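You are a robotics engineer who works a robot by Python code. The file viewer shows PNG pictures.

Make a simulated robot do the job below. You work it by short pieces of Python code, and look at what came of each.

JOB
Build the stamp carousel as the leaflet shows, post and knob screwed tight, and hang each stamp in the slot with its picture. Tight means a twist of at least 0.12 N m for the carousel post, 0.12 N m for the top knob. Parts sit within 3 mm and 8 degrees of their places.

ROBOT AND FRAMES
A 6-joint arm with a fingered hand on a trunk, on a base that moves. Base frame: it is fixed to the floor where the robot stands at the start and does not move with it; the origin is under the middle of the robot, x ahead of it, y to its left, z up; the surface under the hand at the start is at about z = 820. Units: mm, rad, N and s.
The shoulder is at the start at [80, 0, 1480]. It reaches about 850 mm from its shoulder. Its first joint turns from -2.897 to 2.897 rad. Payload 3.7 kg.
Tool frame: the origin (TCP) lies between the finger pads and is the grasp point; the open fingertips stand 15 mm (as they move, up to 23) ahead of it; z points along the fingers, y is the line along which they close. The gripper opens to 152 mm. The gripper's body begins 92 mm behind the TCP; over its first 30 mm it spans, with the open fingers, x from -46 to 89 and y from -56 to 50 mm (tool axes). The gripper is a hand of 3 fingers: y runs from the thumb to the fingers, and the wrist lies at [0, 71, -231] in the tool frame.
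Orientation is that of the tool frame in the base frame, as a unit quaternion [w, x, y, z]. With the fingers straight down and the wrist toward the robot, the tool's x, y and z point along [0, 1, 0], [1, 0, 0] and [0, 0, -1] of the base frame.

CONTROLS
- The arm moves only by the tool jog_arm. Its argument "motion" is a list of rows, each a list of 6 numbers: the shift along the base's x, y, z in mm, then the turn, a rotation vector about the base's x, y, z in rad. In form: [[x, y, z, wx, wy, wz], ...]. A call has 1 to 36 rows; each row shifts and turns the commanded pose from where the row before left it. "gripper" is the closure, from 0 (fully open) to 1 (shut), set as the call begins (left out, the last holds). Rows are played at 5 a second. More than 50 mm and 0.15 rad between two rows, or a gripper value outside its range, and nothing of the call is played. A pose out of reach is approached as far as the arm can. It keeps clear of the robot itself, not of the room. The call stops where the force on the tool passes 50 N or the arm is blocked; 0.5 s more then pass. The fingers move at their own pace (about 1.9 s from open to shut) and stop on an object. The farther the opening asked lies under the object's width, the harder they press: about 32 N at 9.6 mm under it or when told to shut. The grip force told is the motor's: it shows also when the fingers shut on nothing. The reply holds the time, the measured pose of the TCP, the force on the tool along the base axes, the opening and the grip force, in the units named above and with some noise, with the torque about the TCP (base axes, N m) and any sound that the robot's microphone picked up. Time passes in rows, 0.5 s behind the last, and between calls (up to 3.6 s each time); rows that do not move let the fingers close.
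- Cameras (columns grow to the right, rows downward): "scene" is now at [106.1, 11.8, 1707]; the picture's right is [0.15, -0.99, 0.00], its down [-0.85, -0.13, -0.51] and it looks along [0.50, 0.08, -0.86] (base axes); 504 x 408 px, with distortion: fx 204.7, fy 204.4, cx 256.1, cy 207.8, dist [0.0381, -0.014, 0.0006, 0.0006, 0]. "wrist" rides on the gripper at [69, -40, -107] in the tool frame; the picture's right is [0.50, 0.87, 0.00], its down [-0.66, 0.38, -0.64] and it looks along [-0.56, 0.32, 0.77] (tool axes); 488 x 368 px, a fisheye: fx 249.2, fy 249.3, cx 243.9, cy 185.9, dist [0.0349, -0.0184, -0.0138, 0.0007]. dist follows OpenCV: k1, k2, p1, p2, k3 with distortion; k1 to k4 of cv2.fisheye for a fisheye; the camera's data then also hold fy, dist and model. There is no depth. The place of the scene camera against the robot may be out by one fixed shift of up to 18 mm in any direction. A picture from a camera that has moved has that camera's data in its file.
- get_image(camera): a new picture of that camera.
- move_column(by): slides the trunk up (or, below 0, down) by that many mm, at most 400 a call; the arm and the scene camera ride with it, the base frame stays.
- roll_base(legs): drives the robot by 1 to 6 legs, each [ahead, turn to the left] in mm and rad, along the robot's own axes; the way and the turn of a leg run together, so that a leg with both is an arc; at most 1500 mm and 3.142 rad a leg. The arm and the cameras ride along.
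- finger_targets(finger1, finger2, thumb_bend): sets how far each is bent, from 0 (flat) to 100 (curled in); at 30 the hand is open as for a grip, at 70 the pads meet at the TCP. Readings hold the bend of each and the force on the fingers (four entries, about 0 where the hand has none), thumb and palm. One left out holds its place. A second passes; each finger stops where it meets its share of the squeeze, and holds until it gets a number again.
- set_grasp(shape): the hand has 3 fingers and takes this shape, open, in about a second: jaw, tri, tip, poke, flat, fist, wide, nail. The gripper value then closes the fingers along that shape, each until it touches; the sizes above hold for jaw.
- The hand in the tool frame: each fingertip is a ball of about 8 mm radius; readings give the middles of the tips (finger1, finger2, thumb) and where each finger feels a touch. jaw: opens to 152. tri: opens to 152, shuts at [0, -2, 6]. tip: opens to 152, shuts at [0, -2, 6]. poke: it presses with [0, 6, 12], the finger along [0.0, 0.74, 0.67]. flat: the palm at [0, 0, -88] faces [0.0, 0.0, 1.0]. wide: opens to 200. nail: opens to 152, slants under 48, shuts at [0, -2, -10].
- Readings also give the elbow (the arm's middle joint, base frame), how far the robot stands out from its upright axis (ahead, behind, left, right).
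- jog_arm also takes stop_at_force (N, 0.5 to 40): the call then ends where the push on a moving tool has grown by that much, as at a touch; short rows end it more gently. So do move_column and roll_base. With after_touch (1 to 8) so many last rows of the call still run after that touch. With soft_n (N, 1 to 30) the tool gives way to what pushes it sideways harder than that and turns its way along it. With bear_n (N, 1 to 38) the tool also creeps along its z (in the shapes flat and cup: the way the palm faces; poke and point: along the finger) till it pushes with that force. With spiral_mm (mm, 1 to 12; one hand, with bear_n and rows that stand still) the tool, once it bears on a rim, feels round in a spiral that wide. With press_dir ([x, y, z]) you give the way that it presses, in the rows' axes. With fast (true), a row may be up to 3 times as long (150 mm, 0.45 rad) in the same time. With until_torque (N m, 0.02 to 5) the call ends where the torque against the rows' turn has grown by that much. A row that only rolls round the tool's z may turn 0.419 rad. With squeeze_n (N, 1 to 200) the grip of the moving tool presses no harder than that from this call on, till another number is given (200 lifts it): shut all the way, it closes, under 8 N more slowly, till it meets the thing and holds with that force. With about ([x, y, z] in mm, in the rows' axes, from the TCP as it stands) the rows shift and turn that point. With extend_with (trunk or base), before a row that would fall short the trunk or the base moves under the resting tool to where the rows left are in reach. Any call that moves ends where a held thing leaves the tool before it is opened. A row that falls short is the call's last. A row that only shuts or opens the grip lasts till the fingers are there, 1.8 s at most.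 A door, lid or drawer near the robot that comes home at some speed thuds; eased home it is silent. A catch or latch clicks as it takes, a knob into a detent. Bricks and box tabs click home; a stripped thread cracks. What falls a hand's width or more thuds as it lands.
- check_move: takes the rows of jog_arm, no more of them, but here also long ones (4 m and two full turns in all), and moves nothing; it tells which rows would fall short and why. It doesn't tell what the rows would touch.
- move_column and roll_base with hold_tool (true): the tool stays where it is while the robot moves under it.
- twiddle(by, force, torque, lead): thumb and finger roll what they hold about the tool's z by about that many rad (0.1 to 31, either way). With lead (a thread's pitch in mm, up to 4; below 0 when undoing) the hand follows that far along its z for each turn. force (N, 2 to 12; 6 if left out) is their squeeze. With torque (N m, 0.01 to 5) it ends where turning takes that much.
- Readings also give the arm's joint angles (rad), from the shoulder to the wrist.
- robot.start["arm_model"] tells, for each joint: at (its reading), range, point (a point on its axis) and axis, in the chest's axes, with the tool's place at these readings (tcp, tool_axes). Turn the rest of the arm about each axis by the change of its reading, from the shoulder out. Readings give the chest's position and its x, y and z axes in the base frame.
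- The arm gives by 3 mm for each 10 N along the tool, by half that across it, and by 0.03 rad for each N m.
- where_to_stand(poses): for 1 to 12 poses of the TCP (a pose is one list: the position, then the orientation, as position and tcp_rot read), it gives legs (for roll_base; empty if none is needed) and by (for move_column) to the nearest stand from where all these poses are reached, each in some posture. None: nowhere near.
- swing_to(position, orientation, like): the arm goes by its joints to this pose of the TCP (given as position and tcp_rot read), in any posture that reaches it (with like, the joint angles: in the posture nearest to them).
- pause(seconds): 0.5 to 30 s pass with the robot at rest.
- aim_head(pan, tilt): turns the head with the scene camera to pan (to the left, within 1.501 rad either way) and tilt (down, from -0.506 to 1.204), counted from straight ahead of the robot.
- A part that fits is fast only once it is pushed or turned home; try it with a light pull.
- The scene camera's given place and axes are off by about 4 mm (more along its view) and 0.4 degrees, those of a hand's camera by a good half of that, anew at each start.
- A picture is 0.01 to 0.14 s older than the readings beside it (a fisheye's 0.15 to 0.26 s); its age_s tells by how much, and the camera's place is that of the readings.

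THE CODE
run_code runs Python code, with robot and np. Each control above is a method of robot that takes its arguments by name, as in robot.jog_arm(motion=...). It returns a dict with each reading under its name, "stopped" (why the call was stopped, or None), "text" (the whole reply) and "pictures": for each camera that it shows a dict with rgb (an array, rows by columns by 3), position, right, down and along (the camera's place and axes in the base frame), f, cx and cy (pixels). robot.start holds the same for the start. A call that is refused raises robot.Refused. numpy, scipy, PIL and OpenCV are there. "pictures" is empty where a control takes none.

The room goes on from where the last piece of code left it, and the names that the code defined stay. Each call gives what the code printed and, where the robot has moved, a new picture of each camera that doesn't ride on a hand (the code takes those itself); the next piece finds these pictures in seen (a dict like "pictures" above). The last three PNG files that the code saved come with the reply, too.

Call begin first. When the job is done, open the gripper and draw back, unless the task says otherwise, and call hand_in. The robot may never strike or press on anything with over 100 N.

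Request:
begin()

```text
The code runs in /workdir/runs/start0.
time_s: 0.0
position: [504.7, 327.4, 1137.7]
tcp_rot: [0.0, 0.707, 0.707, -0.001]
force: [-0.5, -0.3, 0.4]
torque: [0.04, 0.02, 0.01]
grip_width: 151.8
grip_force: 0.0
shape: jaw
bend: [30.0, 30.0, 30.0]
finger forces: [0.1, 0.1, 0.0, 0.0, 0.0, 0.1]
fingertips: [[73.2, 42.4, 5.9], [-73.2, 41.4, 6.4], [0.2, -83.9, 6.4]]
joint angles: [-0.583, 1.367, 0.0, 0.04, 0.398, -1.99, 0.637]
elbow: [364.8, 185.5, 1445.0]
trunk travel left (down, up): [-840.0, 0.0]
robot x, y, heading: [1.5, -1.9, 0.002]
stands out: [637.0, 268.0, 423.0, 304.0]
chest position: [0.9, -0.3, 1480.2]
chest axes: [[1.0, 0.0, 0.0], [0.0, 1.0, -0.0001], [0.0, 0.0001, 1.0]]
head pan, tilt: [0.152, 1.038]
at 0 s; pictures: scene
```

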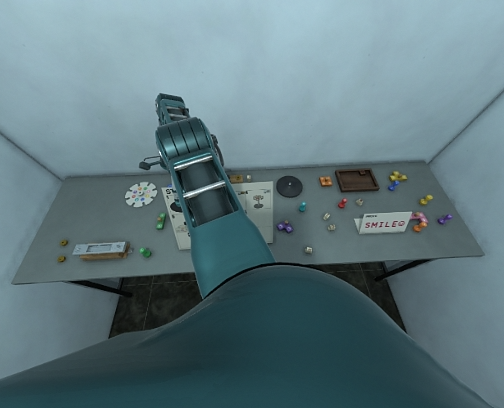

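```python
import numpy as np, cv2
from PIL import Image
print({k:(v if k!='pictures' else list(v.keys())) for k,v in robot.start.items()})
r=robot.get_image(camera='wrist')
print(r.keys())
p=r['pictures']['wrist']
print({k:v for k,v in p.items() if k!='rgb'})
def save(p,name,scale=2,crop=None):
    a=p['rgb'] if isinstance(p,dict) else p
    if crop: a=a[crop[1]:crop[3],crop[0]:crop[2]]
    a=cv2.resize(np.ascontiguousarray(a),None,fx=scale,fy=scale,interpolation=cv2.INTER_CUBIC)
    Image.fromarray(a).save(name)
save(p,'w.png')
s=robot.get_image(camera='scene')['pictures']['scene']
print({k:v for k,v in s.items() if k!='rgb'})
save(s,'s.png',3,(0,130,504,310))
```

```text
{'stopped': None, 'text': 'time_s: 0.0\nposition: [504.7, 327.4, 1137.7]\ntcp_rot: [0.0, 0.707, 0.707, -0.001]\nforce: [-0.5, -0.3, 0.4]\ntorque: [0.04, 0.02, 0.01]\ngrip_width: 151.8\ngrip_force: 0.0\nshape: jaw\nbend: [30.0, 30.0, 30.0]\nfinger forces: [0.1, 0.1, 0.0, 0.0, 0.0, 0.1]\nfingertips: [[73.2, 42.4, 5.9], [-73.2, 41.4, 6.4], [0.2, -83.9, 6.4]]\njoint angles: [-0.583, 1.367, 0.0, 0.04, 0.398, -1.99, 0.637]\nelbow: [364.8, 185.5, 1445.0]\ntrunk travel left (down, up): [-840.0, 0.0]\nrobot x, y, heading: [1.5, -1.9, 0.002]\nstands out: [637.0, 268.0, 423.0, 304.0]\nchest position: [0.9, -0.3, 1480.2]\nchest axes: [[1.0, 0.0, 0.0], [0.0, 1.0, -0.0001], [0.0, 0.0001, 1.0]]\nhead pan, tilt: [0.152, 1.038]', 'time_s': 0.0, 'position': [504.7, 327.4, 1137.7], 'tcp_rot': [0.0, 0.707, 0.707, -0.001], 'force': [-0.5, -0.3, 0.4], 'torque': [0.04, 0.02, 0.01], 'grip_width': 151.8, 'grip_force': 0.0, 'shape': 'jaw', 'bend': [30.0, 30.0, 30.0], 'finger forces': [0.1, 0.1, 0.0, 0.0, 0.0, 0.1], 'fingertips': [[73.2, 42.4, 5.9], [-73.2, 41.4, 6.4], [0.2, -83.9, 6.4]], 'joint angles': [-0.583, 1.367, 0.0, 0.04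, 0.398, -1.99, 0.637], 'elbow': [364.8, 185.5, 1445.0], 'trunk travel left (down, up)': [-840.0, 0.0], 'robot x, y, heading': [1.5, -1.9, 0.002], 'stands out': [637.0, 268.0, 423.0, 304.0], 'chest position': [0.9, -0.3, 1480.2], 'chest axes': [[1.0, 0.0, 0.0], [0.0, 1.0, -0.0001], [0.0, 0.0001, 1.0]], 'head pan, tilt': [0.152, 1.038], 'pictures': ['scene', 'wrist'], 'arm_model': {'at': [-0.58311, 1.36659, 0.0, 0.03997, 0.39776, -1.98968, 0.6367], 'range': [[-2.86234, 2.86234], [-1.15192, 2.16421], [0.0, 0.0], [0.03491, 2.56563], [-2.86234, 2.86234], [-2.00713, 0.95993], [-3.00197, 3.00197]], 'point': [[79.9, -0.2, 98.3], [79.9, -0.2, 0.1], [163.6, 55.0, -20.7], [364.8, 187.8, -34.8], [429.0, 230.1, -83.1], [575.6, 326.8, -112.1], [530.4, 326.7, -165.6]], 'axis': [[0.0, 0.0001, -1.0], [0.5507, -0.8347, -0.0001], [0.0, 0.0, 0.0], [0.5507, -0.8347, -0.0001], [0.8235, 0.5433, -0.1634], [0.4549, -0.8044, -0.3822], [-0.6447, -0.0014, -0.7644]], 'slides': [False, False, False, False, False, False, False], 'tcp': [504.3, 326.4, -342.5], 'tool_axes': [[-0.0005, 1.0, -0.0014], [1.0, 0.0005, -0.0025], [-0.0025, -0.0014, -1.0]]}}
dict_keys(['stopped', 'text', 'taken', 'pictures'])
{'position': array([ 465.1,  396.2, 1243.4]), 'right': array([ 0.8661,  0.4999, -0.0035]), 'down': array([ 0.3843, -0.6613,  0.6441]), 'along': array([ 0.3197, -0.5592, -0.7649]), 'f': 249.2, 'cx': 243.9, 'cy': 185.9, 'fy': 249.3, 'dist': array([ 0.0349, -0.0184, -0.0138,  0.0007]), 'model': 'fisheye', 'age_s': 0.172}
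{'position': array([ 106.1,   11.8, 1707. ]), 'right': array([ 1.509e-01, -9.885e-01,  1.000e-04]), 'down': array([-0.8521, -0.1302, -0.5069]), 'along': array([ 0.5011,  0.0764, -0.862 ]), 'f': 204.7, 'cx': 256.1, 'cy': 207.8, 'fy': 204.4, 'dist': array([ 0.0381, -0.014 ,  0.0006,  0.0006,  0.    ]), 'model': 'radial', 'age_s': 0.031}
at 0 s; pictures: w.png, s.png
```

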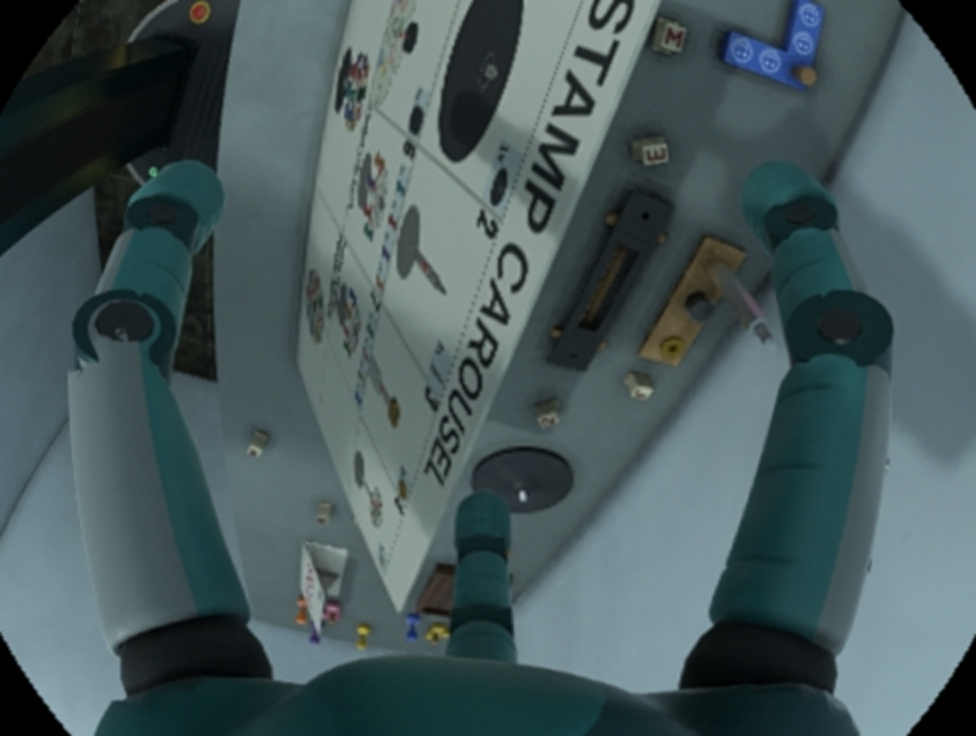

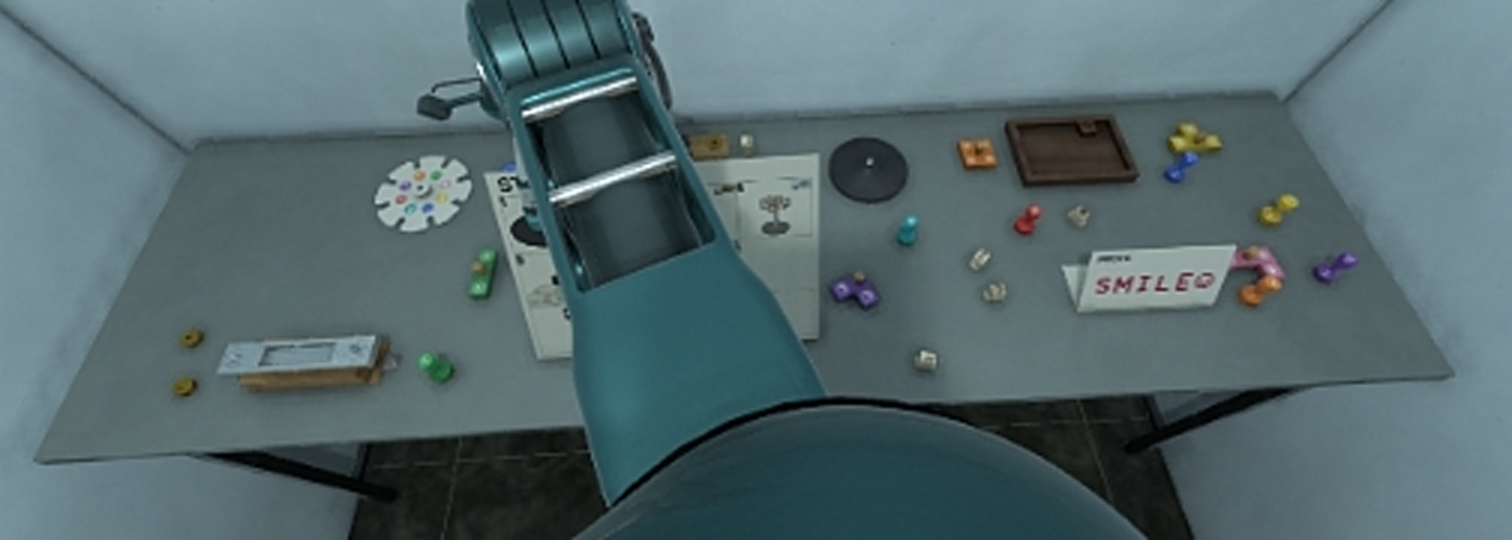

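```python
from scipy.spatial.transform import Rotation as Rot
np.set_printoptions(precision=3,suppress=True,linewidth=160)
def ray(p,u,v):
    K=np.array([[p['f'],0,p['cx']],[0,p['fy'],p['cy']],[0,0,1.]])
    pt=np.array([[[u,v]]],float)
    if p['model']=='fisheye':
        x=(u-p['cx'])/p['f']; y=(v-p['cy'])/p['fy']; rd=np.hypot(x,y); k=p['dist']; th=rd
        for i in range(20):
            th=rd/(1+k[0]*th**2+k[1]*th**4+k[2]*th**6+k[3]*th**8)
        s=np.sin(th)/max(rd,1e-9)
        d=np.array([x*s,y*s,np.cos(th)])
    else:
        n=cv2.undistortPoints(pt,K,np.array(p['dist']))[0,0]; d=np.array([n[0],n[1],1])
    d=d[0]*p['right']+d[1]*p['down']+d[2]*p['along']
    return d/np.linalg.norm(d)
def onz(p,u,v,z=820):
    d=ray(p,u,v); o=np.array(p['position']); return o+d*(z-o[2])/d[2]
def proj(p,P):
    P=np.asarray(P,float); Q=P-p['position']
    x=Q@p['right'];y=Q@p['down'];z=Q@p['along'];k=p['dist']
    if p['model']=='fisheye':
        r=np.hypot(x,y); th=np.arctan2(r,z); rd=th*(1+k[0]*th**2+k[1]*th**4+k[2]*th**6+k[3]*th**8)
        s=rd/np.maximum(r,1e-9); a=x*s;b=y*s
    else:
        a0=x/z;b0=y/z;r2=a0*a0+b0*b0;c=1+k[0]*r2+k[1]*r2*r2
        a=a0*c+2*k[2]*a0*b0+k[3]*(r2+2*a0*a0); b=b0*c+k[2]*(r2+2*b0*b0)+2*k[3]*a0*b0
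    return np.stack([a*p['f']+p['cx'],b*p['fy']+p['cy']],-1)
def tri(obs):
    A=np.zeros((3,3));b=np.zeros(3)
    for p,u,v in obs:
        d=ray(p,u,v);M=np.eye(3)-np.outer(d,d);A+=M;b+=M@p['position']
    X=np.linalg.solve(A,b)
    return X,[np.round(proj(p,X)-[u,v],1) for p,u,v in obs]
for n,(u,v) in dict(tl=(196,141),tr=(1282,94),bl=(36,460),br=(1452,375),base=(868,170),disc=(422,192),teal=(908,236),red=(1026,225),blue=(1177,173),yel=(1272,213),pur=(1327,272),org=(1253,295),green=(440,372),lbl=(538,358),lbr=(818,338)).items():
    print(n,onz(s,u/3,v/3+130))
for n,(u,v) in dict(base=(523,480),wood=(690,300),M=(668,38)).items(): print(n,onz(p,u/2,v/2))
```

```text
tl [ 657.748 1136.988  820.   ]
tr [1071.229 -822.214  820.   ]
bl [ 122.089 1014.514  820.   ]
br [ 536.742 -918.804  820.   ]
base [778.275 -65.309 820.   ]
disc [613.763 694.426 820.   ]
teal [ 651.958 -140.627  820.   ]
red [ 703.311 -334.459  820.   ]
blue [ 851.604 -598.394  820.   ]
yel [ 788.826 -737.558  820.   ]
pur [ 685.489 -793.428  820.   ]
org [ 625.85  -670.835  820.   ]
green [316.051 530.525 820.   ]
lbl [357.069 396.874 820.   ]
lbr [450.49  -12.163 820.   ]
base [782.102 -58.429 820.   ]
wood [775.27  277.062 820.   ]
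M [591.912 463.994 820.   ]
at 0 s; pictures: none, as the robot has not moved
```

```python
print(tri([(s,818/3,155/3+130),(p,402/2,610/2)]))
print(tri([(s,818/3,338/3+130),(p,298/2,365/2)]))
print(tri([(s,868/3,170/3+130),(p,523/2,480/2)]))
AM=robot.start['arm_model']
JI=[0,1,3,4,5,6]
AT=np.array(AM['at']);RG=np.array(AM['range']);PT=np.array(AM['point']);AX=np.array(AM['axis'])
T0=np.eye(4);T0[:3,:3]=np.array(AM['tool_axes']).T;T0[:3,3]=AM['tcp']
def rotm(a,t):
    a=a/np.linalg.norm(a);K=np.array([[0,-a[2],a[1]],[a[2],0,-a[0]],[-a[1],a[0],0]]);return np.eye(3)+np.sin(t)*K+(1-np.cos(t))*K@K
def fk(q,full=False):
    T=np.eye(4);pts=[];axs=[]
    for i in JI:
        pts.append(T[:3,:3]@PT[i]+T[:3,3]);axs.append(T[:3,:3]@AX[i])
        R=rotm(AX[i],q[i]-AT[i]);M=np.eye(4);M[:3,:3]=R;M[:3,3]=PT[i]-R@PT[i];T=T@M
    T=T@T0
    return (T,np.array(pts),np.array(axs)) if full else T
def q2R(q): return Rot.from_quat([q[1],q[2],q[3],q[0]]).as_matrix()
def R2q(R):
    q=Rot.from_matrix(R).as_quat();return [float(q[3]),float(q[0]),float(q[1]),float(q[2])]
def ikc(P,R,q0,it=60):
    q=np.array(q0,float)
    for k in range(it):
        T,pts,axs=fk(q,True)
        e=np.r_[(P-T[:3,3])/300,Rot.from_matrix(R@T[:3,:3].T).as_rotvec()]
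        if np.linalg.norm(e)<1e-4: break
        J=np.vstack([np.cross(axs,T[:3,3]-pts).T/300,axs.T])
        dq=J.T@np.linalg.solve(J@J.T+1e-3*np.eye(6),e)
        m=np.abs(dq).max()
        if m>0.3: dq*=0.3/m
        q[JI]+=dq; q=np.clip(q,RG[:,0],RG[:,1])
    return q,np.linalg.norm(e)
for q in ([0,1.5708,0,0,0,0,0],[0,0,0,0,0,0,0]):
    T,pts,axs=fk(np.array(q),True);print(T,pts,axs,sep='\n')
import inspect
print([m for m in dir(robot) if not m.startswith('_')])
```

```text
(array([ 597.594,   22.159, 1080.612]), [array([ 0.1, -0.5]), array([-0.9, -0.9])])
(array([448.821, -11.855, 822.817]), [array([-0.1,  0.1]), array([0.1, 0.2])])
(array([786.264, -66.099, 811.94 ]), [array([ 0. , -0.3]), array([-0.4, -0.4])])
[[ -0.     -0.643   0.766 905.051]
 [  1.     -0.      0.     -0.142]
 [  0.      0.766   0.643  94.191]
 [  0.      0.      0.      1.   ]]
[[ 79.9    -0.2    98.3  ]
 [ 79.895  -0.198   0.1  ]
 [421.22   -0.145  35.128]
 [504.963  -0.185   0.044]
 [682.962  -0.153   0.138]
 [753.     -0.113   0.09 ]]
[[ 0.  0. -1.]
 [ 0. -1. -0.]
 [ 0. -1. -0.]
 [ 1.  0.  0.]
 [ 0. -1. -0.]
 [ 1.  0.  0.]]
[[  -0.       0.766    0.643  173.983]
 [   1.       0.       0.      -0.104]
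 [   0.       0.643   -0.766 -825.057]
 [   0.       0.       0.       1.   ]]
[[  79.9     -0.2     98.3  ]
 [  79.895   -0.198    0.1  ]
 [ 114.921   -0.13  -341.226]
 [  79.837   -0.175 -424.969]
 [  79.93    -0.14  -602.967]
 [  79.882   -0.098 -673.005]]
[[ 0.  0. -1.]
 [ 0. -1. -0.]
 [ 0. -1. -0.]
 [ 0.  0. -1.]
 [ 0. -1. -0.]
 [ 0.  0. -1.]]
['Refused', 'start']
at 0 s; pictures: none, as the robot has not moved
```

```python
ST={}
def upd(r):
    for k,v in r.items():
        if k not in('pictures','text'): ST[k]=v
    return r
upd(robot.start)
def P(): return np.array(ST['position'],float)
def Rt(): return q2R(ST['tcp_rot'])
def brief(r,extra=()):
    print('t',r.get('time_s'),'pos',r.get('position'),'F',r.get('force'),'T',r.get('torque'),'w',r.get('grip_width'),'gf',r.get('grip_force'),'q',r.get('joint angles'),'STOP' if r.get('stopped') else '',r.get('stopped') or '',*[ (k,r.get(k)) for k in extra])
def rows_to(P1,R1=None,step=40,astep=0.13,P0=None,R0=None):
    P0=P() if P0 is None else P0; R0=Rt() if R0 is None else R0
    d=np.array(P1,float)-P0
    w=Rot.from_matrix(R1@R0.T).as_rotvec() if R1 is not None else np.zeros(3)
    n=int(max(1,np.ceil(np.linalg.norm(d)/step),np.ceil(np.linalg.norm(w)/astep)))
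    return [[float(x) for x in np.r_[d/n,w/n]]]*n
def Rdown(yaw):
    # tool y points along heading yaw (rad), z down
    y=np.array([np.cos(yaw),np.sin(yaw),0]);z=np.array([0,0,-1.]);return np.column_stack([np.cross(y,z),y,z])
m=rows_to([480,350,1200])+rows_to([250,620,1150],Rdown(0.9),P0=np.array([480,350,1200.]))
print(robot.check_move(motion=m)['text'])
```

```text
would fall short: row 1, 2, 4, 5, 6, 7, 8, 9, 10, 11 (row 1: joint 3, 5 at its end (1 is at the shoulder); short by 24.0 mm and 0.0 rad; no clear posture reaches the last pose from here; with extend_with the robot looks for a place from which the rows are in reach)
fingertips at the last pose, as now bent (base frame): [[218.0, 697.0, 1143.0], [333.0, 607.0, 1143.0], [197.0, 553.0, 1143.0]]
at 0 s; pictures: scene
```

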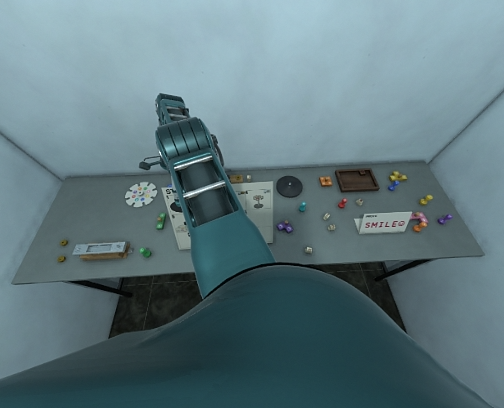

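```python
def wrap(a): return (a+np.pi)%(2*np.pi)-np.pi
# analytic IK in chest frame
Tz,_,_=fk(np.array([0,np.pi/2,0,0,0,0,0]),True)
R7=Tz[:3,:3].copy(); W0=np.array([682.96,-0.15,0.1]); WT=R7.T@(W0-Tz[:3,3]); print(WT)
SH=np.array([79.9,-0.2,0.1])
a1=np.array([421.22-79.9,35.03]);a2=np.array([682.96-421.22,-35.0])
L1=np.linalg.norm(a1);L2=np.linalg.norm(a2);o1=np.arctan2(a1[1],a1[0]);o2=np.arctan2(a2[1],a2[0])
def ik_all(Pc,Rc,lim=True):
    W=Pc+Rc@WT-SH;D=np.linalg.norm(W);out=[]
    c=(D*D-L1*L1-L2*L2)/(2*L1*L2)
    if abs(c)>1: return out
    for flip in (0,1):
        az=np.arctan2(W[1],W[0])+np.pi*flip; r=np.hypot(W[0],W[1])*(1-2*flip)
        for sg in (1,-1):
            b=sg*np.arccos(c); q4=b-(o2-o1)
            e1=np.arctan2(W[2],r)-np.arctan2(L2*np.sin(b),L1+L2*np.cos(b))
            q2=wrap(e1-o1+np.pi/2); q1=wrap(-az)
            Rf=rotm(np.array([0,0,-1.]),q1)@rotm(np.array([0,-1.,0]),q2-np.pi/2+q4)
            M=Rf.T@Rc@R7.T
            e=Rot.from_matrix(M).as_euler('XYX')
            for (a,bb,cc) in ((e[0],-e[1],e[2]),(wrap(e[0]+np.pi),e[1],wrap(e[2]+np.pi))):
                q=np.array([q1,q2,0,q4,a,bb,cc])
                if not lim or (np.all(q>=RG[:,0]-1e-6) and np.all(q<=RG[:,1]+1e-6)): out.append(q)
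    return out
def margin(q): return min(np.min((q-RG[:,0])[JI]),np.min((RG[:,1]-q)[JI]))
import warnings;warnings.filterwarnings('ignore')
print(ik_all(T0[:3,3],T0[:3,:3],False))
for yaw in (0,45,90,135,180):
    print('yaw',yaw,'cols r=',list(range(250,800,50)))
    for dz in range(-200,-801,-75):
        row=[]
        for r_ in range(250,800,50):
            S=ik_all(np.array([r_,0,dz]),Rdown(np.radians(yaw)))
            row.append('%4.2f'%max(margin(q) for q in S) if S else '  - ')
        print(dz,' '.join(row))
```

```text
[   0.009   70.69  -230.61 ]
[array([-0.583,  1.196,  0.   ,  0.432,  0.45 , -2.192,  0.741]), array([-0.583,  1.196,  0.   ,  0.432, -2.692,  2.192, -2.4  ]), array([-0.583,  1.367,  0.   ,  0.038,  0.398, -1.989,  0.636]), array([-0.583,  1.367,  0.   ,  0.038, -2.744,  1.989, -2.505]), array([ 2.558, -1.572,  0.   ,  0.432, -2.774, -1.742,  0.533]), array([ 2.558, -1.572,  0.   ,  0.432,  0.367,  1.742, -2.609]), array([ 2.558, -1.401,  0.   ,  0.038, -2.751, -1.949,  0.618]), array([ 2.558, -1.401,  0.   ,  0.038,  0.391,  1.949, -2.524])]
yaw 0 cols r= [250, 300, 350, 400, 450, 500, 550, 600, 650, 700, 750]
-200   -    -    -    -    -    -    -    -    -    -    - 
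-275   -    -    -    -    -    -    -    -    -    -    - 
-350   -    -    -    -    -    -    -    -    -    -    - 
-425   -    -    -    -    -    -    -    -    -    -    - 
-500   -    -    -    -    -    -  0.00   -    -    -    - 
-575   -    -    -    -    -  0.04   -    -    -    -    - 
-650   -    -    -  0.04   -    -    -    -    -    -    - 
-725 0.22 0.26 0.40   -    -    -    -    -    -    -    - 
-800   -    -    -    -    -    -    -    -    -    -    - 
yaw 45 cols r= [250, 300, 350, 400, 450, 500, 550, 600, 650, 700, 750]
-200   -    -    -    -    -    -    -    -    -    -    - 
-275   -    -    -    -    -    -    -    -    -    -    - 
-350   -    -    -    -    -    -    -    -    -    -    - 
-425   -    -    -    -    -    -    -  0.01   -    -    - 
-500   -    -    -    -    -    -    -    -    -    -    - 
-575   -    -    -    -    -  0.08   -    -    -    -    - 
-650 0.01 0.03 0.06 0.14 0.29   -    -    -    -    -    - 
-725 0.31 0.34 0.44   -    -    -    -    -    -    -    - 
-800   -    -    -    -    -    -    -    -    -    -    - 
yaw 90 cols r= [250, 300, 350, 400, 450, 500, 550, 600, 650, 700, 750]
-200   -    -    -    -    -    -    -    -    -    -    - 
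-275   -    -    -    -    -    -    -    -  0.04   -    - 
-350   -    -    -    -    -    -    -  0.00 0.19   -    - 
-425   -    -    -    -    -    -  0.04 0.17 0.30   -    - 
-500   -    -    -  0.01 0.06 0.14 0.24 0.40   -    -    - 
-575 0.11 0.14 0.17 0.22 0.27 0.36 0.49   -    -    -    - 
-650 0.34 0.37 0.40 0.45 0.52 0.55   -    -    -    -    - 
-725 0.57 0.62 0.67 0.63   -    -    -    -    -    -    - 
-800 0.54   -    -    -    -    -    -    -    -    -    - 
yaw 135 cols r= [250, 300, 350, 400, 450, 500, 550, 600, 650, 700, 750]
-200   -    -    -    -    -    -    -  0.01 0.16 0.37   - 
-275   -    -    -    -    -    -  0.02 0.14 0.29 0.49   - 
-350   -    -    -    -  0.02 0.11 0.20 0.31 0.45 0.66   - 
-425   -  0.05 0.18 0.21 0.26 0.32 0.40 0.51 0.65 0.39   - 
-500 0.19 0.28 0.40 0.46 0.50 0.55 0.62 0.73 0.71   -    - 
-575 0.47 0.55 0.66 0.70 0.73 0.79 0.87 0.75   -    -    - 
-650 0.71 0.84 0.92 0.94 0.98 0.99 0.59   -    -    -    - 
-725 0.82 0.94 1.08 0.95 0.66   -    -    -    -    -    - 
-800 0.76 0.58   -    -    -    -    -    -    -    -    - 
yaw 180 cols r= [250, 300, 350, 400, 450, 500, 550, 600, 650, 700, 750]
-200   -    -    -    -    -    -    -    -    -    -    - 
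-275   -    -    -    -    -    -    -    -    -    -    - 
-350   -    -    -    -    -    -    -    -    -    -    - 
-425   -    -    -    -    -    -    -    -    -    -    - 
-500   -    -    -    -    -    -    -    -    -    -    - 
-575   -    -    -    -    -    -    -    -    -    -    - 
-650   -    -    -    -    -    -    -    -    -    -    - 
-725   -    -    -    -    -    -    -    -    -    -    - 
-800   -    -    -    -    -    -    -    -    -    -    -
at 0 s; pictures: none, as the robot has not moved
```

```python
TA=np.radians(12.1);U=np.array([np.cos(TA),np.sin(TA),0]);V=np.array([-np.sin(TA),np.cos(TA),0]);Z=np.array([0,0,1.])
TB=np.array([U,V,Z])
def uv(X): return np.asarray(X,float)@TB.T
def xy(a): return np.asarray(a,float)@TB
def chest():
    return np.array(ST['chest position'],float),np.array(ST['chest axes'],float).T
def Q(): return np.array(ST['joint angles'],float)
def fkw(q,ch=None):
    c,Rc=ch or chest();T,pts,axs=fk(q,True)
    return c+Rc@T[:3,3],Rc@T[:3,:3],pts@Rc.T+c
def ikw(Pw,Rw,ch=None):
    c,Rc=ch or chest();return ik_all(Rc.T@(np.array(Pw,float)-c),Rc.T@Rw)
CAMP=np.array([69,-40,-107.]);CAMR=np.array([[0.5,0.866,0],[-0.663,0.383,-0.643],[-0.557,0.321,0.766]]).T
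HANDP=[([73,42,6],10),([-73,42,6],10),([0,-84,6],10),([60,38,-45],16),([-60,38,-45],16),([0,-70,-45],16),([0,0,-115],58),([69,-40,-107],28),([0,25,-170],55)]
def spheres(q,ch=None):
    Pw,Rw,pts=fkw(q,ch);S=[]
    for a,b,r_,n in ((pts[1],pts[2],85,5),(pts[2],pts[4],68,5),(pts[4],pts[5],55,3)):
        for t in np.linspace(0,1,n): S.append(np.r_[a+(b-a)*t,r_])
    for o,r_ in HANDP: S.append(np.r_[Pw+Rw@np.array(o,float),r_])
    return np.array(S)
def segd(p,a,b):
    t=np.clip(((p-a)@(b-a))/((b-a)@(b-a)),0,1);return np.linalg.norm(p-a-t[:,None]*(b-a),axis=1)
def clear(q,ch=None,parts=False):
    S=spheres(q,ch);X=uv(S[:,:3]);r_=S[:,3]
    d={}
    d['back']=(885-X[:,0]-r_).min();d['side']=(1000-np.abs(X[:,1])-r_).min()
    d['table']=(np.hypot(np.maximum(X[:,2]-820,0),np.maximum(330-X[:,0],0))-r_).min()
    p2=X[:,[0,2]]
    dl=np.minimum(segd(p2,np.array([435,820.]),np.array([590,1082.])),segd(p2,np.array([590,1082.]),np.array([600,820.])))
    dv=np.maximum(np.maximum(-106-X[:,1],X[:,1]-320),0)
    d['leaf']=(np.hypot(dl,dv)-r_).min()
    return d if parts else min(d.values())
def jpath(q0,q1,ch=None,step=42,astep=0.13):
    n=1
    while True:
        qs=[q0+(q1-q0)*t for t in np.linspace(0,1,n+1)];F=[fkw(q,ch) for q in qs]
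        rows=[np.r_[F[i+1][0]-F[i][0],Rot.from_matrix(F[i+1][1]@F[i][1].T).as_rotvec()] for i in range(n)]
        k=max(max(np.linalg.norm(r_[:3])/step,np.linalg.norm(r_[3:])/astep) for r_ in rows);k=max(k,np.abs(q1-q0).max()/n/0.15)
        if k<=1: break
        n=max(n+1,int(n*k))
    return [[float(x) for x in r_] for r_ in rows],qs
def play(rows,**kw):
    for i in range(0,len(rows),36):
        r=upd(robot.jog_arm(motion=rows[i:i+36],**kw))
        if r['stopped']: print('STOPPED',r['stopped']);break
    return r
def campose(C,look,roll):
    a=np.array(look,float);a/=np.linalg.norm(a);rt=np.cross(a,Z)
    if np.linalg.norm(rt)<1e-6: rt=-V.copy()
    rt/=np.linalg.norm(rt);dn=np.cross(a,rt)
    Rc=rotm(a,roll)@np.column_stack([rt,dn,a]);Rw=Rot.from_matrix(Rc@CAMR.T).as_matrix()
    return np.array(C)-Rw@CAMP,Rw
print(clear(Q(),parts=True), fkw(Q())[0],P())
LC=xy([512,106,950]);LN=xy([-0.866,0,0.5]);LUP=xy([0.5,0,0.866])
for dist in (220,):
  for roll in range(0,360,30):
    Pw,Rw=campose(LC+LN*dist,-LN,np.radians(roll))
    for q in ikw(Pw,Rw): print(dist,roll,Pw,q,round(margin(q),2),round(clear(q)))
```

```text
{'back': np.float64(184.8011283286868), 'side': np.float64(683.143870852414), 'table': np.float64(301.71183239238144), 'leaf': np.float64(39.94976854773431)} [ 505.272  326.079 1137.92 ] [ 504.7  327.4 1137.7]
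220 30 [408.999 191.99  999.094] [-1.056  0.103  0.     0.571 -2.598 -1.664 -1.196] 0.26 17
220 60 [408.166 188.989 996.593] [-1.201  0.26   0.     0.539 -2.087 -1.877 -1.07 ] 0.13 18
220 90 [406.467 187.657 993.232] [-1.194  0.284  0.     0.837 -1.725 -1.957 -1.034] 0.05 18
220 90 [406.467 187.657 993.232] [ 1.947 -1.01   0.     0.837  1.81  -1.913 -0.013] 0.09 18
220 240 [401.705 201.449 990.174] [-0.242 -0.003  0.     1.897  0.404 -1.956 -0.294] 0.05 18
220 270 [403.404 202.781 993.535] [-0.04  -0.116  0.     1.767  0.837 -1.701 -0.29 ] 0.31 18
220 300 [405.513 202.087 996.855] [ 0.034 -0.192  0.     1.528  1.296 -1.463 -0.402] 0.54 18
220 330 [407.468 199.552 999.245] [-0.131 -0.207  0.     1.222  1.933 -1.257 -0.651] 0.75 17
at 0 s; pictures: none, as the robot has not moved
```

```python
_clear0=clear
def clear(q,ch=None,parts=False):
    d=_clear0(q,ch,True);c,Rc=ch or chest()
    S=spheres(q,ch)[7:];X=(S[:,:3]-c)@Rc
    d['self']=(np.hypot(np.maximum(np.hypot(X[:,0],X[:,1])-150,0),np.maximum(X[:,2]-330,0))-S[:,3]).min()
    return d if parts else min(d.values())
def pclear(q0,q1,ch=None):
    n=int(np.abs(q1-q0).max()/0.08)+2
    return min(clear(q0+(q1-q0)*t,ch) for t in np.linspace(0,1,n))
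rng=np.random.default_rng(0)
def plan(q0,q1,need=60,tries=400,ch=None):
    need=min(need,clear(q0,ch)-2,clear(q1,ch)-2)
    if pclear(q0,q1,ch)>=need: return [q0,q1]
    best=None
    for k in range(tries):
        m=q0+(q1-q0)*rng.uniform(0.2,0.8)+rng.normal(size=7)*rng.uniform(0.1,0.7);m[2]=0
        m=np.clip(m,RG[:,0]+0.15*(RG[:,0]<0),RG[:,1]-0.15*(RG[:,1]>0));m[3]=max(m[3],0.35)
        L=np.linalg.norm(m-q0)+np.linalg.norm(q1-m)
        if best and L>best[0]: continue
        if clear(m,ch)<need: continue
        if pclear(q0,m,ch)>=need and pclear(m,q1,ch)>=need: best=(L,m)
    return [q0,best[1],q1] if best else None
def path_rows(W):
    rows=[]
    for a,b in zip(W[:-1],W[1:]): rows+=jpath(a,b)[0]
    return rows
Pw,Rw=campose(LC+LN*300,-LN,np.radians(315))
S=ikw(Pw,Rw);print(Pw,S,[clear(q,parts=True) for q in S])
W=plan(Q(),S[0]);print(W)
rows=path_rows(W);print(len(rows))
pp=P()
for r_ in rows: pp=pp+r_[:3];print(uv(pp).round(),end=' ')
print(robot.check_move(motion=rows[:36])['text'])
```

```text
[ 338.804  186.495 1038.215] [array([ 0.104, -0.445,  0.   ,  1.711,  1.523, -1.461, -0.41 ])] [{'back': np.float64(475.31180324027366), 'side': np.float64(801.7636697967961), 'table': np.float64(141.60278055808635), 'leaf': np.float64(97.58350839816406), 'self': np.float64(-68.0)}]
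[array([-0.583,  1.367,  0.   ,  0.04 ,  0.398, -1.99 ,  0.637]), array([ 0.104, -0.445,  0.   ,  1.711,  1.523, -1.461, -0.41 ])]
15
[ 567.  215. 1097.] [ 569.  214. 1060.] [ 568.  211. 1028.] [ 564.  206. 1000.] [556. 201. 977.] [546. 194. 959.] [534. 186. 947.] [518. 178. 940.] [501. 169. 939.] [482. 160. 943.] [461. 151. 952.] [439. 141. 966.] [417. 132. 986.] [ 393.  122. 1010.] [ 370.  113. 1038.] would fall short: row 5, 6, 7, 8, 9, 10, 11, 12, 13, 14, 15 (row 5: joint 3 at its end (1 is at the shoulder); short by 25.0 mm and 0.122 rad; the last pose is in reach with the trunk moved by -700.0 mm; with extend_with the robot looks for a place from which the rows are in reach)
fingertips at the last pose, as now bent (base frame): [[362.0, 166.0, 1115.0], [375.0, 151.0, 971.0], [290.0, 256.0, 1026.0]]
at 0 s; pictures: scene
```

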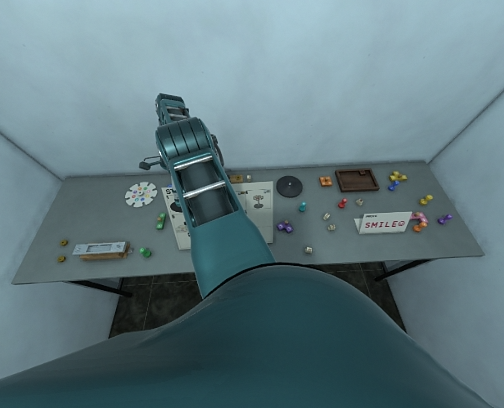

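```python
def plan(q0,q1,need=60,tries=400,ch=None):
    c0=clear(q0,ch,True);c1=clear(q1,ch,True)
    nd={k:min(need if k!='self' else 10,c0[k]-3,c1[k]-3) for k in c0}
    if min(c1.values())<0: print('target not clear',c1);return None
    def ok(q):
        c=clear(q,ch,True);return all(c[k]>=nd[k] for k in c)
    def pok(a,b):
        n=int(np.abs(a-b).max()/0.07)+2
        return all(ok(a+(b-a)*t) for t in rng.permutation(np.linspace(0,1,n)))
    if pok(q0,q1): return [q0,q1]
    best=None
    for k in range(tries):
        m=q0+(q1-q0)*rng.uniform(0.2,0.8)+rng.normal(size=7)*rng.uniform(0.1,0.7)
        m=np.clip(m,RG[:,0]+0.15,RG[:,1]-0.15);m[3]=max(m[3],0.35);m[2]=0
        L=np.linalg.norm(m-q0)+np.linalg.norm(q1-m)
        if best and L>best[0]: continue
        if ok(m) and pok(q0,m) and pok(m,q1): best=(L,m)
    return [q0,best[1],q1] if best else None
c0,Rc0=chest()
for dz in (0,-150,-300):
  ch=(c0+[0,0,dz],Rc0)
  for el in (30,45):
    look=xy([np.cos(np.radians(el)),0,-np.sin(np.radians(el))])
    for roll in range(0,360,20):
      Pw,Rw=campose(LC-look*270,look,np.radians(roll))
      for q in ikw(Pw,Rw,ch):
        if clear(q,ch)>0 and margin(q)>0.1: print(dz,el,roll,Pw.round(),q,round(margin(q),2),round(clear(q,ch)))
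```

```text
0 45 80 [ 386.  183. 1048.] [-1.248  0.084  0.     1.425 -1.774 -1.747 -1.676] 0.26 13
-150 45 80 [ 386.  183. 1048.] [-1.248  0.124  0.     1.953 -1.836 -1.612 -2.231] 0.4 19
-150 45 100 [ 384.  183. 1046.] [-1.18   0.281  0.     1.9   -1.811 -1.853 -2.185] 0.15 63
-300 30 80 [ 365.  179. 1019.] [-1.325  0.203  0.     2.174 -2.063 -1.473 -2.363] 0.39 21
-300 30 100 [ 363.  179. 1017.] [-1.276  0.383  0.     2.131 -2.069 -1.7   -2.337] 0.31 67
-300 45 80 [ 386.  183. 1048.] [-1.248  0.402  0.     2.236 -1.818 -1.466 -2.773] 0.23 62
-300 45 100 [ 384.  183. 1046.] [-1.18   0.579  0.     2.106 -1.915 -1.704 -2.678] 0.3 63
at 0 s; pictures: none, as the robot has not moved
```

```python
q0=Q();q1=q0.copy();q1[0]=-1.2;q1[1]-=0.03;q1[3]=0.15;q1[5]=-1.9
print([round(clear(q0+(q1-q0)*t)) for t in np.linspace(0,1,8)])
rows,qs=jpath(q0,q1);print(len(rows),fkw(q1)[0])
print(robot.check_move(motion=rows)['text'])
r=play(rows);brief(r,['chest position','stands out'])
def shot(cam='wrist'):
    return robot.get_image(camera=cam)['pictures'][cam]
w1=shot();s1=shot('scene')
save(w1,'w.png');save(s1,'s.png',3,(0,130,504,310))
```

```text
[40, 41, 46, 57, 74, 104, 145, 191]
9 [ 253.536  552.333 1141.428]
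every row is in reach
fingertips at the last pose, as now bent (base frame): [[248.0, 637.0, 1146.0], [328.0, 516.0, 1134.0], [183.0, 508.0, 1123.0]]
t 2.5 pos [254.1, 553.6, 1139.9] F [-0.1, 0.4, -0.4] T [0.01, 0.0, 0.02] w 151.8 gf 0.0 q [-1.201, 1.316, 0.0, 0.199, 0.4, -1.923, 0.646]   ('chest position', [1.4, -0.5, 1480.2]) ('stands out', [353.0, 268.0, 648.0, 304.0])
at 2 s; pictures: scene, w.png, s.png
```

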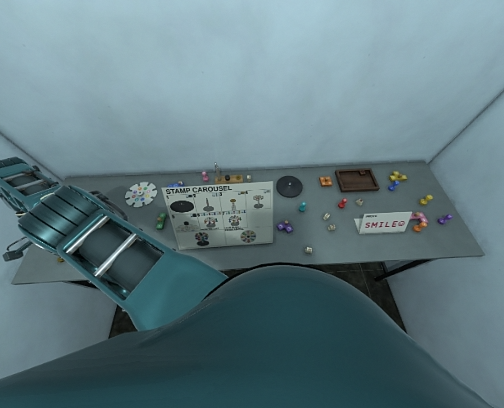

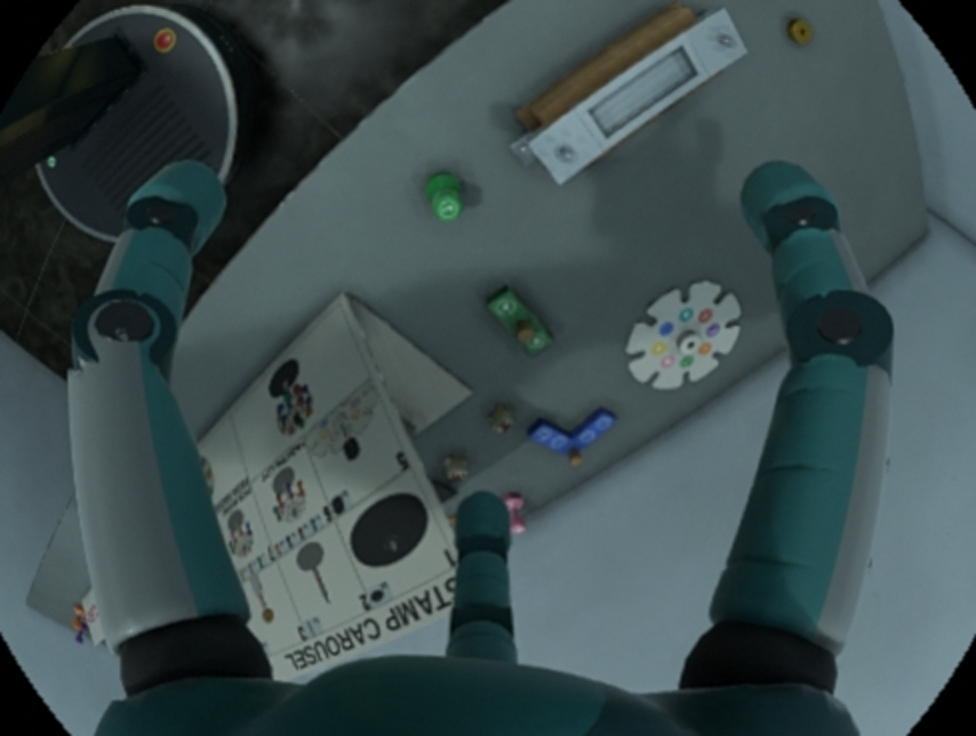

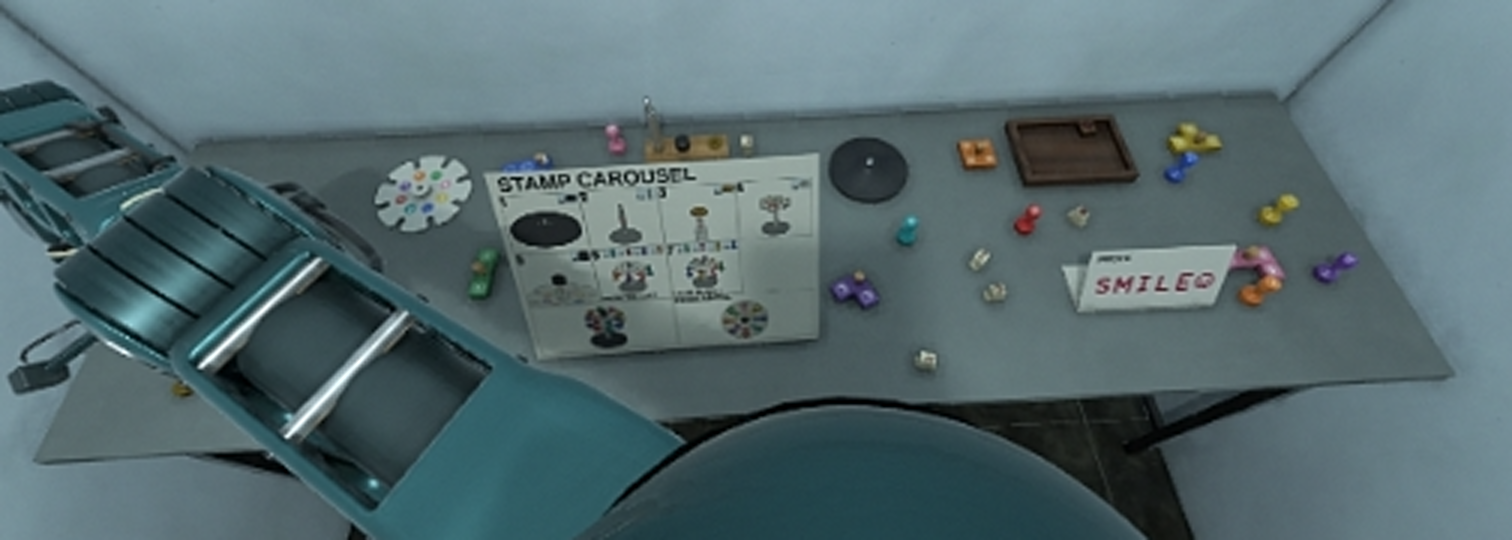

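```python
r=upd(robot.move_column(by=-150));brief(r,['chest position'])
look=xy([np.cos(np.radians(42)),0,-np.sin(np.radians(42))])
Pw,Rw=campose(LC-look*275,look,np.radians(90))
S=ikw(Pw,Rw);print(Pw,S,[clear(q,parts=True) for q in S])
W=plan(Q(),S[0],need=70);print(W)
rows=path_rows(W);print(len(rows))
pp=P()
for r_ in rows: pp=pp+r_[:3];print(uv(pp).round(),end=' ')
print(robot.check_move(motion=rows[:36])['text'])
```

```text
t 4.7 pos [252.5, 552.6, 991.3] F [0.0, -0.7, 0.6] T [0.02, 0.02, 0.03] w 151.8 gf 0.0 q [-1.199, 1.316, 0.0, 0.194, 0.4, -1.92, 0.644]   ('chest position', [-0.0, -0.5, 1332.3])
[ 376.894  181.317 1044.732] [array([-1.245,  0.176,  0.   ,  1.915, -1.867, -1.753, -2.145])] [{'back': np.float64(424.7436412384834), 'side': np.float64(658.2536735088553), 'table': np.float64(175.35874799492478), 'leaf': np.float64(71.24886152390555), 'self': np.float64(35.48459629071448)}]
[array([-1.199,  1.316,  0.   ,  0.194,  0.4  , -1.92 ,  0.644]), array([-1.429,  0.799,  0.   ,  1.754, -1.502, -1.857, -1.721]), array([-1.245,  0.176,  0.   ,  1.915, -1.867, -1.753, -2.145])]
34
[376. 498. 993.] [388. 507. 996.] [ 398.  516. 1000.] [ 408.  524. 1006.] [ 417.  532. 1013.] [ 424.  538. 1020.] [ 431.  543. 1028.] [ 437.  546. 1037.] [ 442.  549. 1046.] [ 446.  549. 1055.] [ 450.  549. 1065.] [ 452.  547. 1075.] [ 455.  543. 1084.] [ 457.  538. 1094.] [ 458.  531. 1104.] [ 459.  522. 1114.] [ 459.  512. 1124.] [ 459.  500. 1134.] [ 459.  487. 1144.] [ 457.  472. 1153.] [ 455.  455. 1162.] [ 452.  437. 1171.] [ 448.  417. 1179.] [ 443.  396. 1187.] [ 436.  373. 1193.] [ 440.  346. 1168.] [ 443.  317. 1144.] [ 443.  287. 1123.] [ 441.  256. 1104.] [ 438.  224. 1087.] [ 432.  193. 1073.] [ 425.  161. 1060.] [ 416.  130. 1051.] [ 406.   99. 1044.] every row is in reach
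fingertips at the last pose, as now bent (base frame): [[320.0, 133.0, 1004.0], [407.0, 251.0, 1004.0], [416.0, 154.0, 1112.0]]
at 5 s; pictures: scene
```

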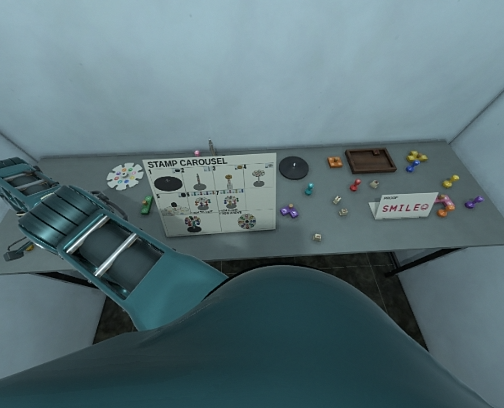

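```python
r=play(rows);brief(r,['chest position'])
w2=shot()
LO=xy([437,316,822]) # bottom-left corner guess
def rect(pic,O,ex,ey,Wd,Ht,res=0.4):
    a,b=np.meshgrid(np.arange(0,Wd,res),np.arange(0,Ht,res))
    X=np.array(O)+a[...,None]*np.array(ex)+b[...,None]*np.array(ey)
    m=proj(pic,X).astype(np.float32)
    return cv2.remap(pic['rgb'],m[...,0],m[...,1],cv2.INTER_CUBIC)
def leafrect(pic,res=0.4,x0=-20,y0=-10,Wd=460,Ht=330):
    return rect(pic,LO+LUP*(300-y0)-V*x0,-V,-LUP,Wd,Ht,res)
save(w2,'w.png');save(leafrect(w2),'l.png',1)
```

```text
t 12.0 pos [376.9, 182.1, 1043.6] F [-0.4, -0.2, -0.5] T [0.01, 0.02, -0.01] w 151.8 gf 0.1 q [-1.248, 0.173, 0.0, 1.925, -1.869, -1.747, -2.15]   ('chest position', [0.6, -0.9, 1328.9])
at 12 s; pictures: scene, w.png, l.png
```

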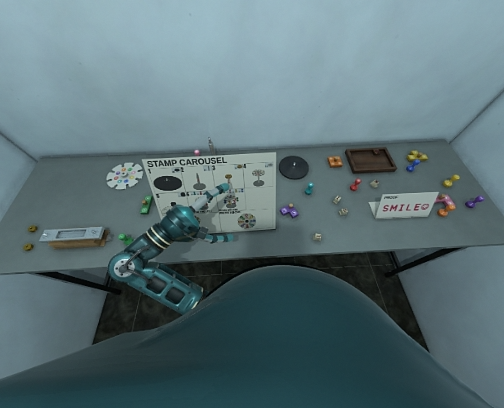

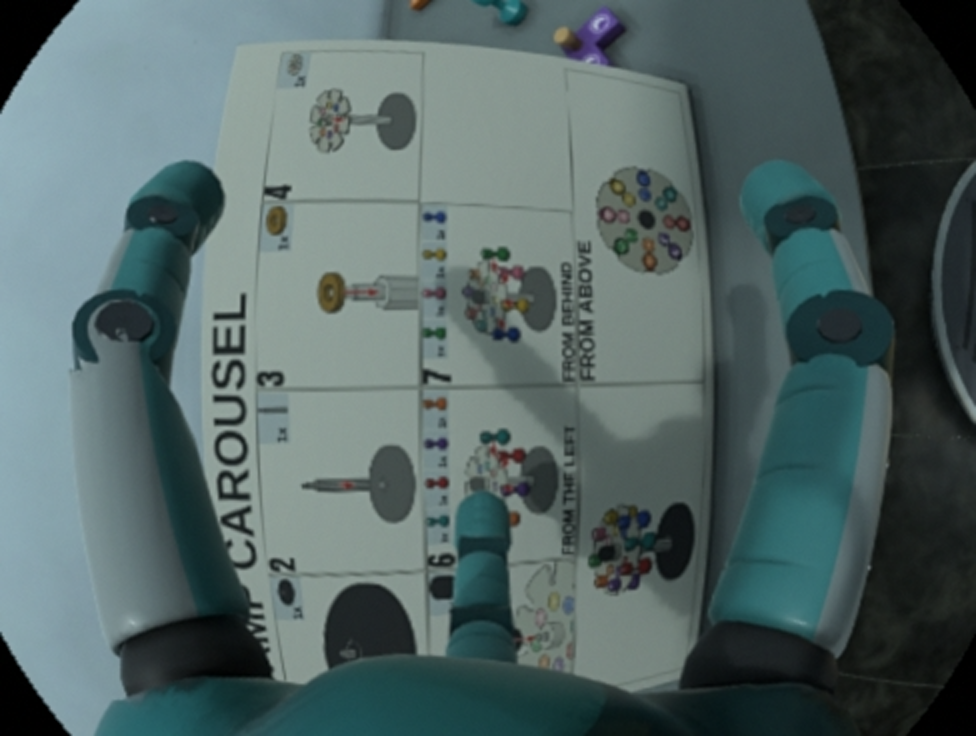

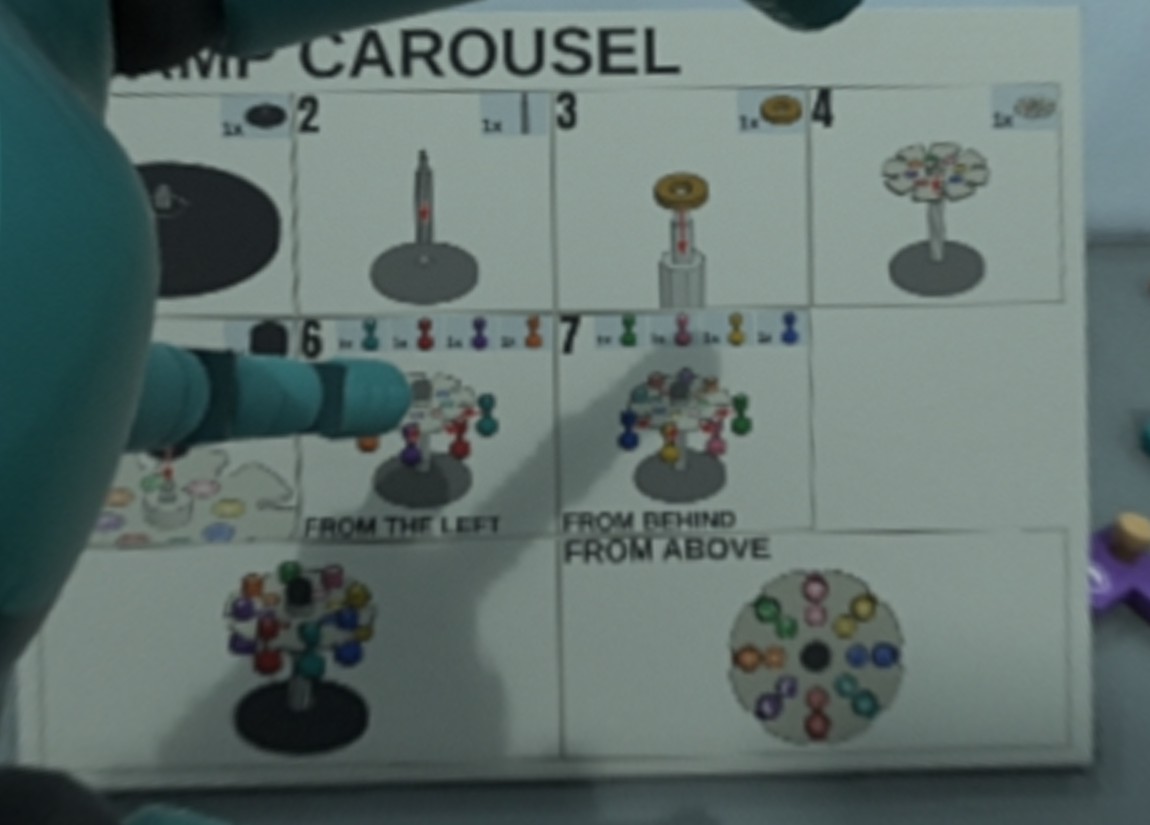

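```python
def goto(Pw,Rw,need=50,verbose=True,**kw):
    S=ikw(Pw,Rw)
    S=[q for q in S if clear(q)>0]
    if not S: print('no IK/clear',[ (q,clear(q,parts=True)) for q in ikw(Pw,Rw)]);return None
    q1=min(S,key=lambda q:np.linalg.norm(q-Q()))
    W=plan(Q(),q1,need)
    if W is None: print('no path');return None
    rows=path_rows(W)
    # absorb the model error
    Pe=P()+np.sum(np.array(rows)[:,:3],0);err=(np.array(Pw)-Pe)/len(rows)
    rows=[[float(x) for x in np.r_[np.array(r_[:3])+err,r_[3:]]] for r_ in rows]
    t=robot.check_move(motion=rows[:36])['text']
    if not t.startswith('every row'): print(t);return None
    r=play(rows,**kw)
    if verbose: brief(r)
    return r
def leafpt(x,y): return LO+LUP*(300-y)-V*x
look=xy([np.cos(np.radians(38)),0,-np.sin(np.radians(38))])
out=[]
for (x,y) in ((100,150),(300,150)):
    Pw,Rw=campose(leafpt(x,y)-look*228,look,np.radians(90))
    print([(q,round(clear(q))) for q in ikw(Pw,Rw)])
    r=goto(Pw,Rw,20)
    if r: out.append(shot())
for i,w in enumerate(out): save(leafrect(w,0.33),'l%d.png'%i,1)
```

```text
[(array([-1.32 ,  0.467,  0.   ,  1.3  , -1.865, -1.905, -1.806]), 27)]
t 13.3 pos [383.8, 296.1, 1008.9] F [0.6, 0.2, 0.3] T [0.01, -0.02, 0.01] w 151.8 gf 0.0 q [-1.316, 0.473, 0.0, 1.283, -1.866, -1.913, -1.798]  
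[(array([-1.001, -0.02 ,  0.   ,  1.991, -1.789, -1.558, -1.924]), -8)]
no IK/clear [(array([-1.001, -0.02 ,  0.   ,  1.991, -1.789, -1.558, -1.924]), {'back': np.float64(391.42142834573457), 'side': np.float64(748.2559006089693), 'table': np.float64(136.4251204385082), 'leaf': np.float64(26.543207444567905), 'self': np.float64(-8.471861914791418)})]
at 13 s; pictures: scene, l0.png
```

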